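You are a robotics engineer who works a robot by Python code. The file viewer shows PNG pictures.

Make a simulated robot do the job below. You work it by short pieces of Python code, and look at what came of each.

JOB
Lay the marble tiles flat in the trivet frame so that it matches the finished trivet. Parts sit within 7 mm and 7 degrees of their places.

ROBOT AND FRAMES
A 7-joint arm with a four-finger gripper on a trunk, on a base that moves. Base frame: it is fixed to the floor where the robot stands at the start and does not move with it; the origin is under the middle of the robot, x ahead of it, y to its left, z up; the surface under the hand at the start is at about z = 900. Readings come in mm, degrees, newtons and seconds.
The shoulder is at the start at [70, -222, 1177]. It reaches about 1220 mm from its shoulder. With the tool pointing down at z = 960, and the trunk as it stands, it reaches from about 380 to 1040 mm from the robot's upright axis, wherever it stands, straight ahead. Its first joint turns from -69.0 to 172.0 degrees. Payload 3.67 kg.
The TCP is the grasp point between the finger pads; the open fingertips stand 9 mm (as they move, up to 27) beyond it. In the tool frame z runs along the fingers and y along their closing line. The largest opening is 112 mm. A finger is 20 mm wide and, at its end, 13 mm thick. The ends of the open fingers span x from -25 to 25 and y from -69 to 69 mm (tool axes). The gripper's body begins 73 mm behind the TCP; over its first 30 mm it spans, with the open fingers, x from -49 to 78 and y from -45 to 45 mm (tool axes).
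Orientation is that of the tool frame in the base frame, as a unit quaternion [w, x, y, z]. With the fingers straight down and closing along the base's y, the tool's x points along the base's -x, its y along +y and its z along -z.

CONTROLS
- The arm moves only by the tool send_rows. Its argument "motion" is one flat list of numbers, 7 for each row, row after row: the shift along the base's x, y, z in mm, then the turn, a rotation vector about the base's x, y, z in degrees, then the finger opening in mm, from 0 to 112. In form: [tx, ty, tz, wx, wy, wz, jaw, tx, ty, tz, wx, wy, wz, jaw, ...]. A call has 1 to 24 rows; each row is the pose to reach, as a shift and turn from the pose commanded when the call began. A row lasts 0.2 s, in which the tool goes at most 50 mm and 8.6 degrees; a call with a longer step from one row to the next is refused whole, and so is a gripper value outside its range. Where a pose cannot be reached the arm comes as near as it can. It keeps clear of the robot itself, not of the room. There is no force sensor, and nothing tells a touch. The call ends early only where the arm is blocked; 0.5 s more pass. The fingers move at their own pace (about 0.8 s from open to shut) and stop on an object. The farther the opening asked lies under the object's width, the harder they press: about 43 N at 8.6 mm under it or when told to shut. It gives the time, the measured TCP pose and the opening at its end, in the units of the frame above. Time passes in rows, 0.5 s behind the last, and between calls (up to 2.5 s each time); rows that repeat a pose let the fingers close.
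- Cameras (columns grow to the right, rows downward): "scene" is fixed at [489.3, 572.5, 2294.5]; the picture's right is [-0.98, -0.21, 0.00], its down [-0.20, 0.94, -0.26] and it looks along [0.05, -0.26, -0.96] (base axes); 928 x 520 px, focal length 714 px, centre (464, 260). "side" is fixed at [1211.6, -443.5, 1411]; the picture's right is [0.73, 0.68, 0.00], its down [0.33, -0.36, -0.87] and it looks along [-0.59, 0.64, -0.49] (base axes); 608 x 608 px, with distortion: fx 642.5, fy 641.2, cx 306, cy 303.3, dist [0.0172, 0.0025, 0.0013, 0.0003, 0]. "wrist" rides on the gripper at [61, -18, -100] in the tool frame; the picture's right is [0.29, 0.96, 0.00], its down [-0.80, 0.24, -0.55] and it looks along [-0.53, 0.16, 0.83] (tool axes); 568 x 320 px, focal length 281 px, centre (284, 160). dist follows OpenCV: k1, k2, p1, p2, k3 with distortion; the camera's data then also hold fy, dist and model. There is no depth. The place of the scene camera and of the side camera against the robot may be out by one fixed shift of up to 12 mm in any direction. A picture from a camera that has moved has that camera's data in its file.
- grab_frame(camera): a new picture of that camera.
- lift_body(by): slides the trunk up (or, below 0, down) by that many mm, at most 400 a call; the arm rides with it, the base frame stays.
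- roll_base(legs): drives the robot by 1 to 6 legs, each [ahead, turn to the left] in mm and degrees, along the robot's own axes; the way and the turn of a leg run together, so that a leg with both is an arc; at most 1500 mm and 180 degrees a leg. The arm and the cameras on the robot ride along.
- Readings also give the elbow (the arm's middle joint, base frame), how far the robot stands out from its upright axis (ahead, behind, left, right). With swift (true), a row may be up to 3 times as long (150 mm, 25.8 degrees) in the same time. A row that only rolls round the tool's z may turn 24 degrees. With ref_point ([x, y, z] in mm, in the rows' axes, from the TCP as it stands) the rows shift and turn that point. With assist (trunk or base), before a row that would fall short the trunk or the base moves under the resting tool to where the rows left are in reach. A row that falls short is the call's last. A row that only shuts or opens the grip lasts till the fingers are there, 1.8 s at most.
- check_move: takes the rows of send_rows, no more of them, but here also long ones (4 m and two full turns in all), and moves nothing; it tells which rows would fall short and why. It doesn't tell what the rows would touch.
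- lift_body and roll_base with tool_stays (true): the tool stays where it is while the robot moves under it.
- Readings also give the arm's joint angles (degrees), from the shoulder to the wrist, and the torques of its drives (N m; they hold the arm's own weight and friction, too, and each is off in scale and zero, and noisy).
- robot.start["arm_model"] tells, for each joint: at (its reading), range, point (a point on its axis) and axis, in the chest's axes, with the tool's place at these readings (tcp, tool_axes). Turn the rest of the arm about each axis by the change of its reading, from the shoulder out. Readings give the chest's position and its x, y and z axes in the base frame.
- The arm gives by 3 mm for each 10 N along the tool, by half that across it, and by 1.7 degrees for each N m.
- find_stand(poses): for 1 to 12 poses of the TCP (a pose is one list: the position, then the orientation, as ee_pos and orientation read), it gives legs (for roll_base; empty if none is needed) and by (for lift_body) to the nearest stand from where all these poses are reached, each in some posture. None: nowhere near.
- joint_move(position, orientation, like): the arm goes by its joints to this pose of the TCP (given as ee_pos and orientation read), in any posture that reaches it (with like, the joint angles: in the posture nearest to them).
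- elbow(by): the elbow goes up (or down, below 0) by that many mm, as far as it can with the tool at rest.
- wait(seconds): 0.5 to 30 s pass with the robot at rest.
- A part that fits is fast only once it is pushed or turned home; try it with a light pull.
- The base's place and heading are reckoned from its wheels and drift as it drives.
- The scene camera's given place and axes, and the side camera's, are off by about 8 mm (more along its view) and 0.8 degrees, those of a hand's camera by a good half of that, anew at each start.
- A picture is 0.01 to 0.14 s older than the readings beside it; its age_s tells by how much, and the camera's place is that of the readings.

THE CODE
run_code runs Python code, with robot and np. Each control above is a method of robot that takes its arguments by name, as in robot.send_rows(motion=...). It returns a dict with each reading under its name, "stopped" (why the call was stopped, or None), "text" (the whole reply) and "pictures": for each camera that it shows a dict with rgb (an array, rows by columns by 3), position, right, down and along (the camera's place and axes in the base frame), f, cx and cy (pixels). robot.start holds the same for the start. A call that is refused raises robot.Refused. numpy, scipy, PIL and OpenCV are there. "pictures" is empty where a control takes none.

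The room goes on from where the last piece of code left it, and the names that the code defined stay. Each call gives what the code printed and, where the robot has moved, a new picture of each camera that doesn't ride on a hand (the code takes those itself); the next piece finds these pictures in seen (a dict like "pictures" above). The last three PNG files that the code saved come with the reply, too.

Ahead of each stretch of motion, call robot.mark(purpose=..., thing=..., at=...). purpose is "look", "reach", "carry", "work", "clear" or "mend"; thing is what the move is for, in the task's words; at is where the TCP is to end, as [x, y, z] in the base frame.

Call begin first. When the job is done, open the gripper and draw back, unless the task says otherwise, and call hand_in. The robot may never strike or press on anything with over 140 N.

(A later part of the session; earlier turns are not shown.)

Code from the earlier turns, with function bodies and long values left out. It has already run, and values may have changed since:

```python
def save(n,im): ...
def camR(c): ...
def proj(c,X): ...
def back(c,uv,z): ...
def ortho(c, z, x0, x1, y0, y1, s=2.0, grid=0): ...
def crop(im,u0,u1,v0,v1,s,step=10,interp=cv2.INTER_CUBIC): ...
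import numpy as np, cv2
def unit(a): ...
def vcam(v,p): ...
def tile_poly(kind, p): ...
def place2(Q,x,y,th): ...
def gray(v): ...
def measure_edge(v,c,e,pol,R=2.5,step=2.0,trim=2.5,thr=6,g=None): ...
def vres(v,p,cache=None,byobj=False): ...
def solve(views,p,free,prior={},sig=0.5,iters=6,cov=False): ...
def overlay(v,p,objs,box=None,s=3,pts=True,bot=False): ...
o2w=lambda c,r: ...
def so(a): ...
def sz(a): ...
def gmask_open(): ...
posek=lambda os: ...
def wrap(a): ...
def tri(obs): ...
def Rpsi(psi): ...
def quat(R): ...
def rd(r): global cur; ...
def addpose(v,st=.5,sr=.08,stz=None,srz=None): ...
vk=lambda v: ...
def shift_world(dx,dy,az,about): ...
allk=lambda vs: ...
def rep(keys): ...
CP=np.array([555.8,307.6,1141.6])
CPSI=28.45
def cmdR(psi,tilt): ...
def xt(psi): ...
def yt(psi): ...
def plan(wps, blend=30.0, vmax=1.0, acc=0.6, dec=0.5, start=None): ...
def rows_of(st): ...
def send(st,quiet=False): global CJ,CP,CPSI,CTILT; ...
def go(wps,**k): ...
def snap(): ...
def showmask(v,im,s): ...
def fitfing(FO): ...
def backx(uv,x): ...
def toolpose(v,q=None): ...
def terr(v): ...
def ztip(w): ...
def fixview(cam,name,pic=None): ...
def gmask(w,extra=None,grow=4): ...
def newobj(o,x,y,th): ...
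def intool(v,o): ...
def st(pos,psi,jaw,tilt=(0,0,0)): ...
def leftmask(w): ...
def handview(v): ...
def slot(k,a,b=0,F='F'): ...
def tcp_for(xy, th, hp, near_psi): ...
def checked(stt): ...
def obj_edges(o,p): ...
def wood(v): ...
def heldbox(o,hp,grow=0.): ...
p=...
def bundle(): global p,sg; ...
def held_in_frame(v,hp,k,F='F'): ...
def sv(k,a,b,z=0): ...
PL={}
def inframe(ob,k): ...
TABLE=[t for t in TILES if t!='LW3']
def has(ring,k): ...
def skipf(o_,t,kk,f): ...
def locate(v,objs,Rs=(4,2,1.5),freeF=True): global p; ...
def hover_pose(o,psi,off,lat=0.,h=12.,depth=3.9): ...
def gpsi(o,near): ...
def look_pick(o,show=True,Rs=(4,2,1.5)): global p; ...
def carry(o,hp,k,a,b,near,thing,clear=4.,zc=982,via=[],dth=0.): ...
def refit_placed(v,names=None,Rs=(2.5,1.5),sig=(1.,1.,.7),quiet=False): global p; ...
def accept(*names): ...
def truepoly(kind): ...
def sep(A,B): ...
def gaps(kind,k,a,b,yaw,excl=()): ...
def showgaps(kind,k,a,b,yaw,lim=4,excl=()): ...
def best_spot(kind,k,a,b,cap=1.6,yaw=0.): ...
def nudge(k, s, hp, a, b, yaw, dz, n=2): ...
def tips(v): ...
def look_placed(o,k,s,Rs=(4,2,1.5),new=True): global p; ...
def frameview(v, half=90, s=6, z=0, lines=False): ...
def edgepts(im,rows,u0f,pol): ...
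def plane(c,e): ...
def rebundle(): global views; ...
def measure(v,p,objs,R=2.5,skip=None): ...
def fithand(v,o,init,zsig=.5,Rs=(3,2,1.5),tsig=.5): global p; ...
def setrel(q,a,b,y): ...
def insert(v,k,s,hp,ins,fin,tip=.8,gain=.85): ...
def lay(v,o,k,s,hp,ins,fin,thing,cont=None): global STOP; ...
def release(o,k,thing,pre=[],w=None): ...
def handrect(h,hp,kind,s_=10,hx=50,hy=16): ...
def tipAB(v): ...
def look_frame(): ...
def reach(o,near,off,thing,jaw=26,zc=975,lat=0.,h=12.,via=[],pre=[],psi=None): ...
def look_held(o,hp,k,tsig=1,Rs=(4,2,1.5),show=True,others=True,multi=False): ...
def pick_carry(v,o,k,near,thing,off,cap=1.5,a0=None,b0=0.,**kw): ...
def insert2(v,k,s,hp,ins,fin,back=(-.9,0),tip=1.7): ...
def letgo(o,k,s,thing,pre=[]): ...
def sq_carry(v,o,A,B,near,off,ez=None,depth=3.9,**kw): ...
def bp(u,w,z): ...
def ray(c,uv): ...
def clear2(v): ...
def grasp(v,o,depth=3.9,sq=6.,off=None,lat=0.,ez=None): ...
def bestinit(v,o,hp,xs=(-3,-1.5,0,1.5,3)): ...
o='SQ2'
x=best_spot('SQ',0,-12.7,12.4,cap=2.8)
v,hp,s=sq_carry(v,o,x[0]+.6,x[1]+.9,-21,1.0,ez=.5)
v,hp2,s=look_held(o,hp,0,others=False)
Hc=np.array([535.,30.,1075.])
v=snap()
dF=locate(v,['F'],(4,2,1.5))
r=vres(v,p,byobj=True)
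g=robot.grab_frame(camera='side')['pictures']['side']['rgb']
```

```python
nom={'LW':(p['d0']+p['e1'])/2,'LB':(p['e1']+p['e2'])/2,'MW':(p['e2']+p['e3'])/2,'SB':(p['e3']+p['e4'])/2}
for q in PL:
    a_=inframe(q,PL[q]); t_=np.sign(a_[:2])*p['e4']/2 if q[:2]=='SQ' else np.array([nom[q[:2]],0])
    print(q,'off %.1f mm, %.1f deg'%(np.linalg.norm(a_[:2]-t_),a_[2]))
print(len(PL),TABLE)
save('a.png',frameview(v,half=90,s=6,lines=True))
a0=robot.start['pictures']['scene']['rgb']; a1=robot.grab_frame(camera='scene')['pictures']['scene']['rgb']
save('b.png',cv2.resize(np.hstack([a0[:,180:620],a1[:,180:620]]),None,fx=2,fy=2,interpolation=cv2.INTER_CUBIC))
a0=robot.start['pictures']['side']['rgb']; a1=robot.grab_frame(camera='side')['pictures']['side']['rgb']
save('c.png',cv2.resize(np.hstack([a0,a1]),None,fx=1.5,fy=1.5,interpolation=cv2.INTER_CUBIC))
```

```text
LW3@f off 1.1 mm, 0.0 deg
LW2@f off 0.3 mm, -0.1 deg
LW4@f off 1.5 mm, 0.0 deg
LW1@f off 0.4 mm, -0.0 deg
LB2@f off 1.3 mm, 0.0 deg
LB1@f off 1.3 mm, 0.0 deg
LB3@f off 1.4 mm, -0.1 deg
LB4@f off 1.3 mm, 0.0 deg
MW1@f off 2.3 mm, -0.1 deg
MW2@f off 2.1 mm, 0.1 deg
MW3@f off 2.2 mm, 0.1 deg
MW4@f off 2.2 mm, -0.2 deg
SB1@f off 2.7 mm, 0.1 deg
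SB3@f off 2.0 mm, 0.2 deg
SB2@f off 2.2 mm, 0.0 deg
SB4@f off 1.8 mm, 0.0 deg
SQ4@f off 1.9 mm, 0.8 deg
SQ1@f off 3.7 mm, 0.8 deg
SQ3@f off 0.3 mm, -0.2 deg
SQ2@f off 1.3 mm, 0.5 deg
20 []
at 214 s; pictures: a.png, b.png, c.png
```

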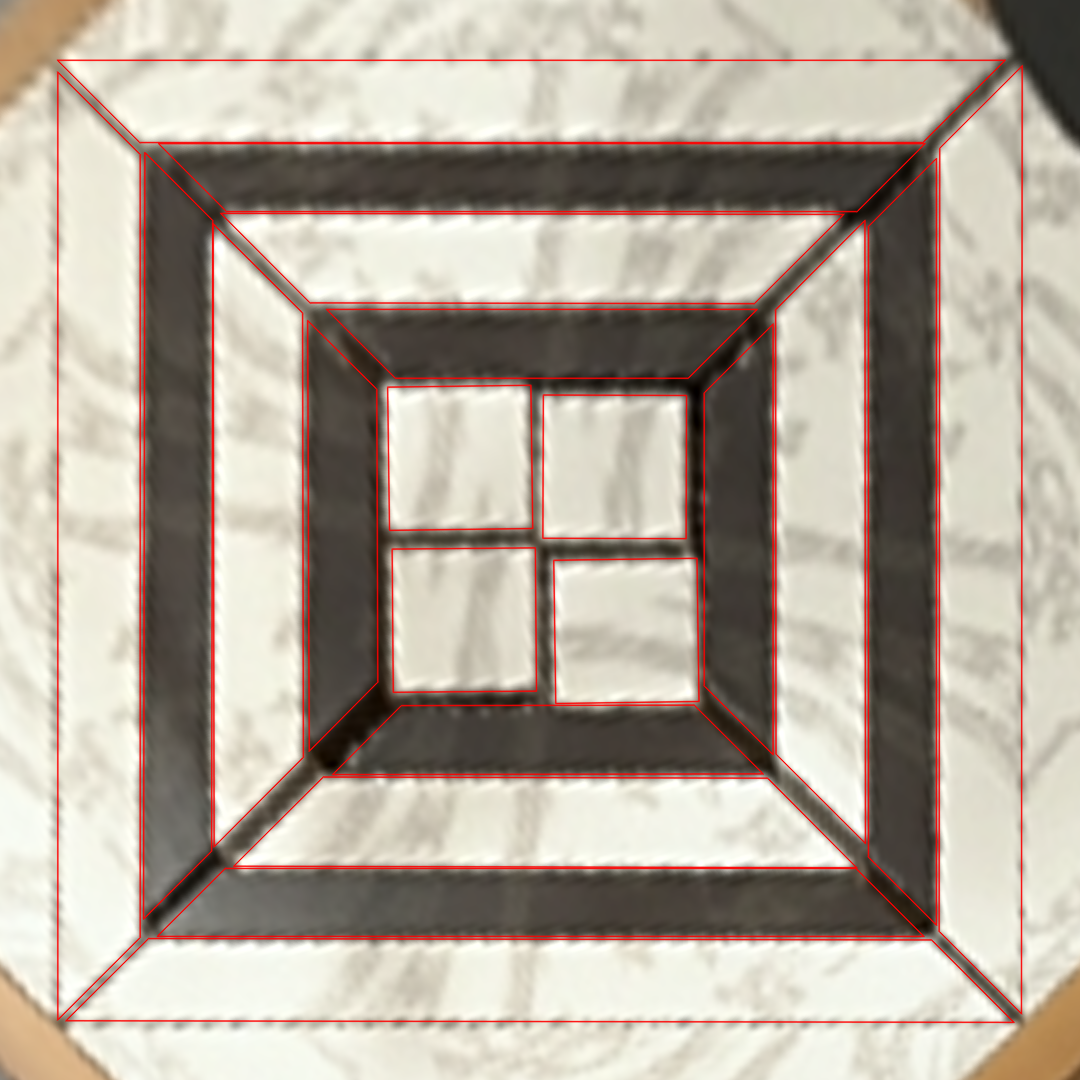

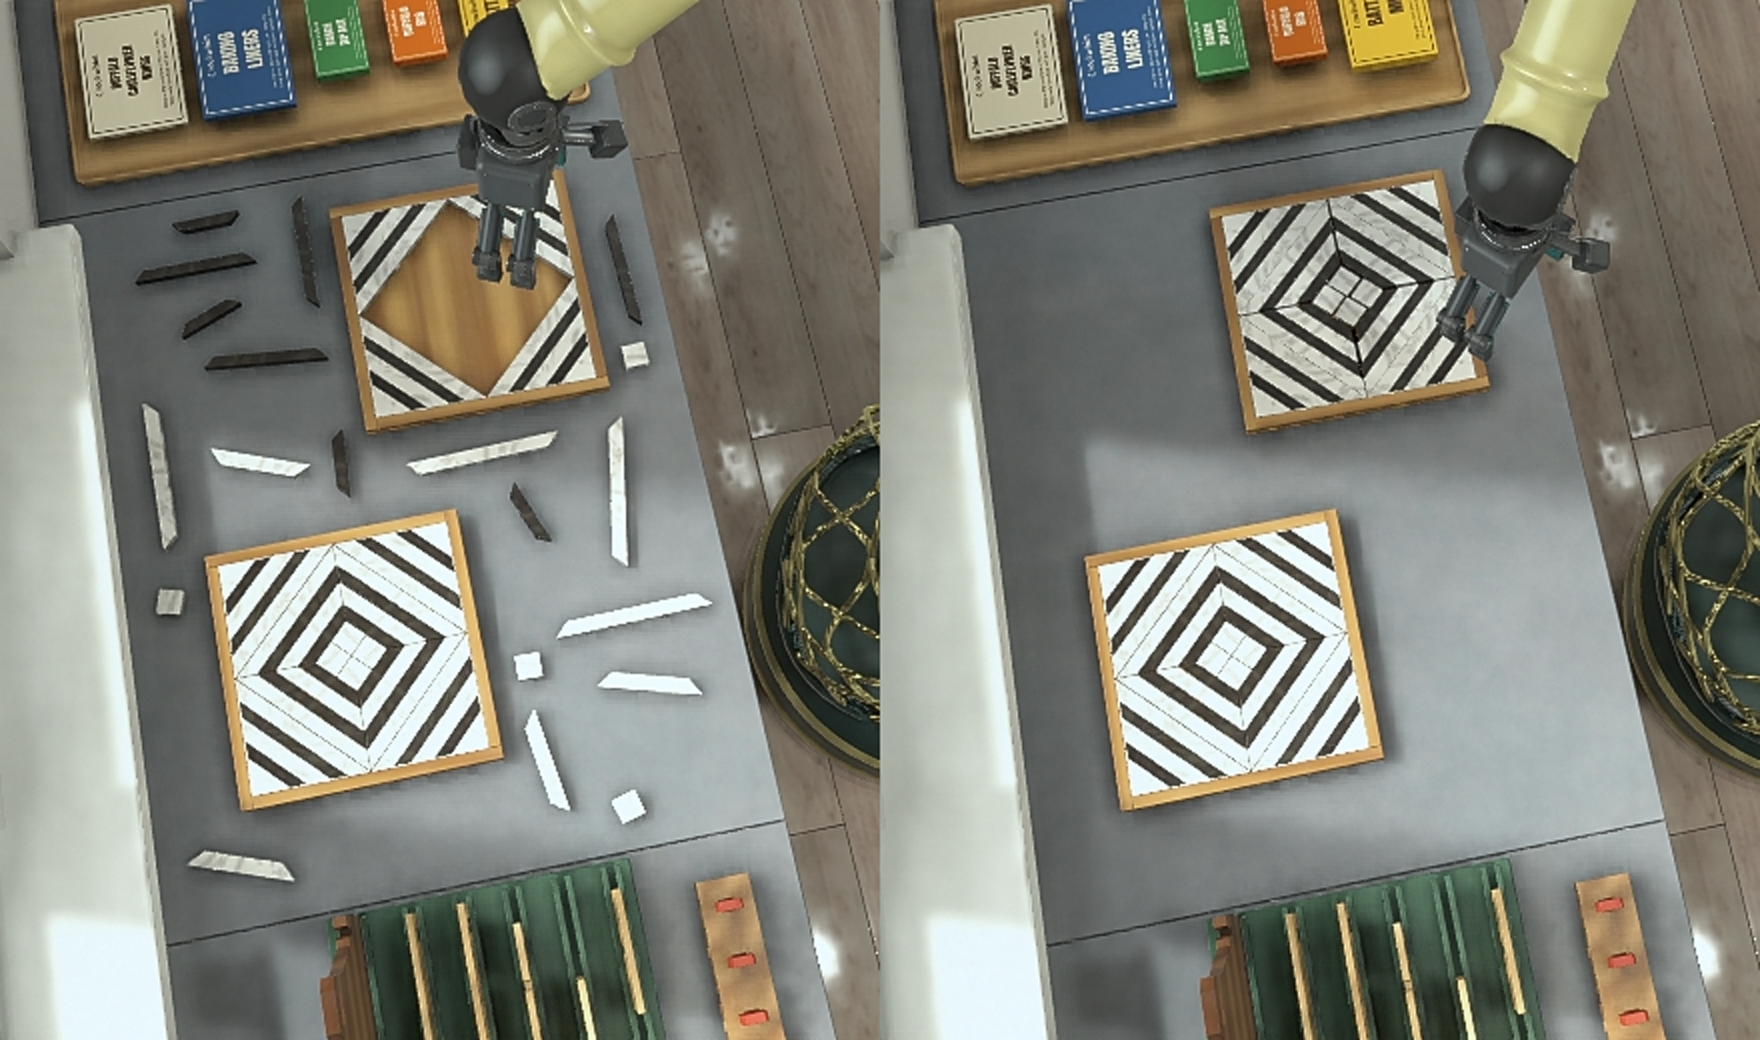

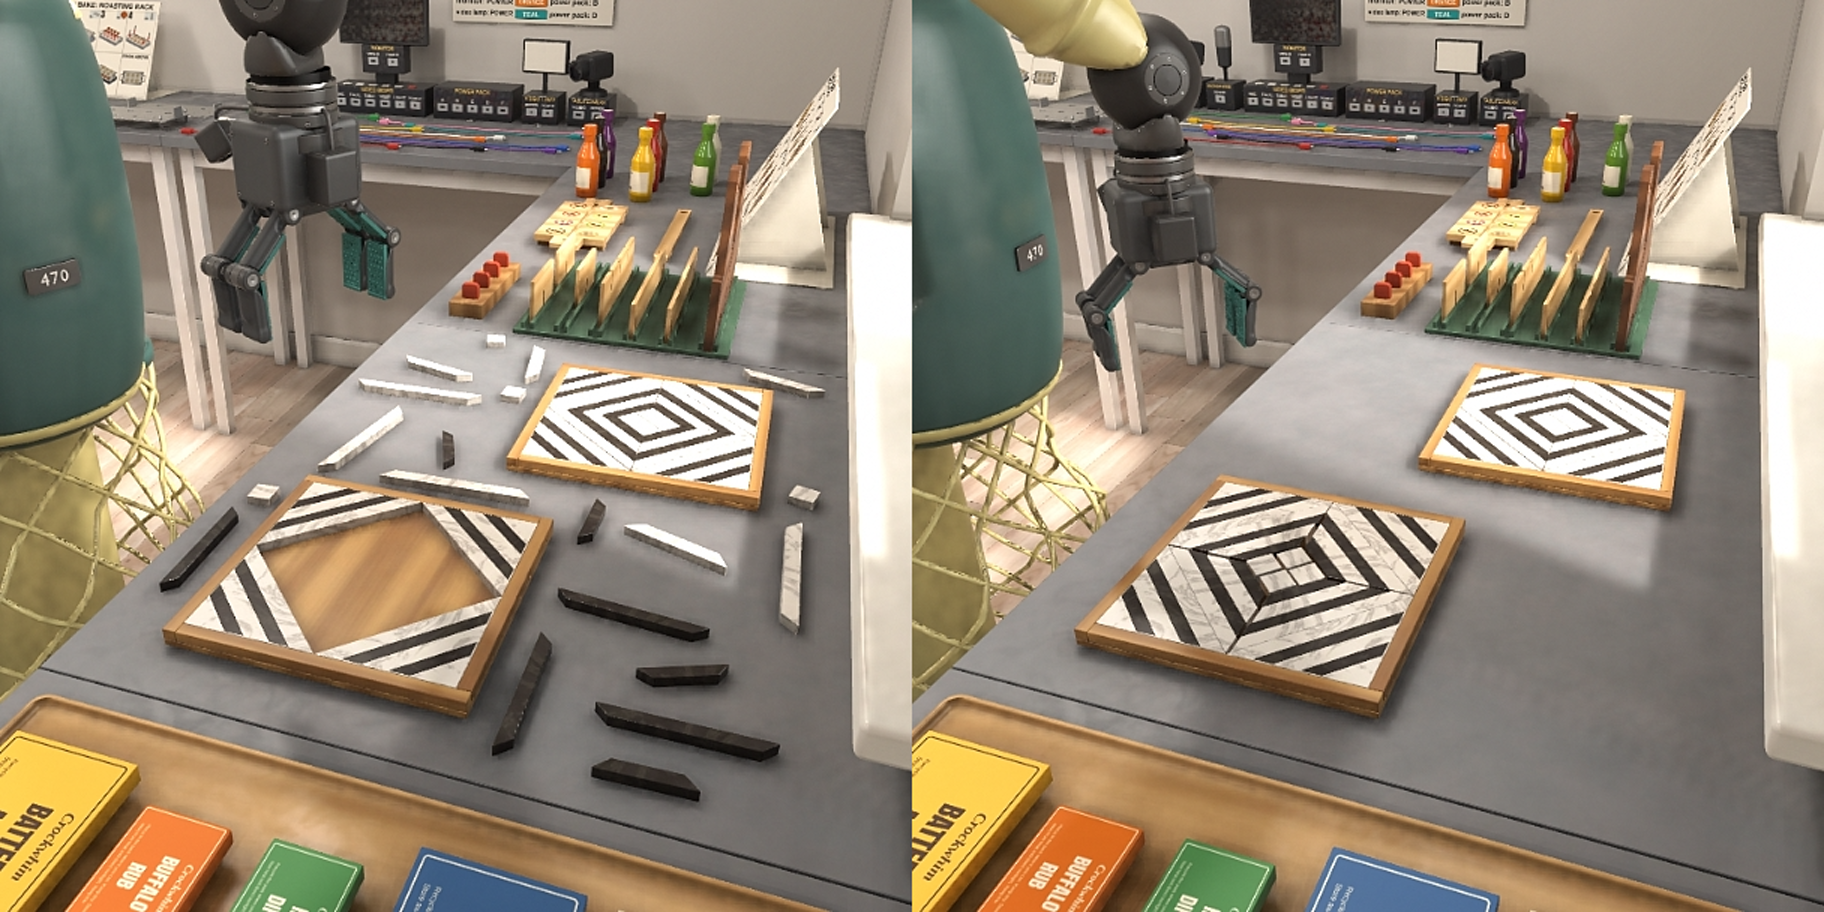

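Request:
hand_in()

```text
Handed in.
```

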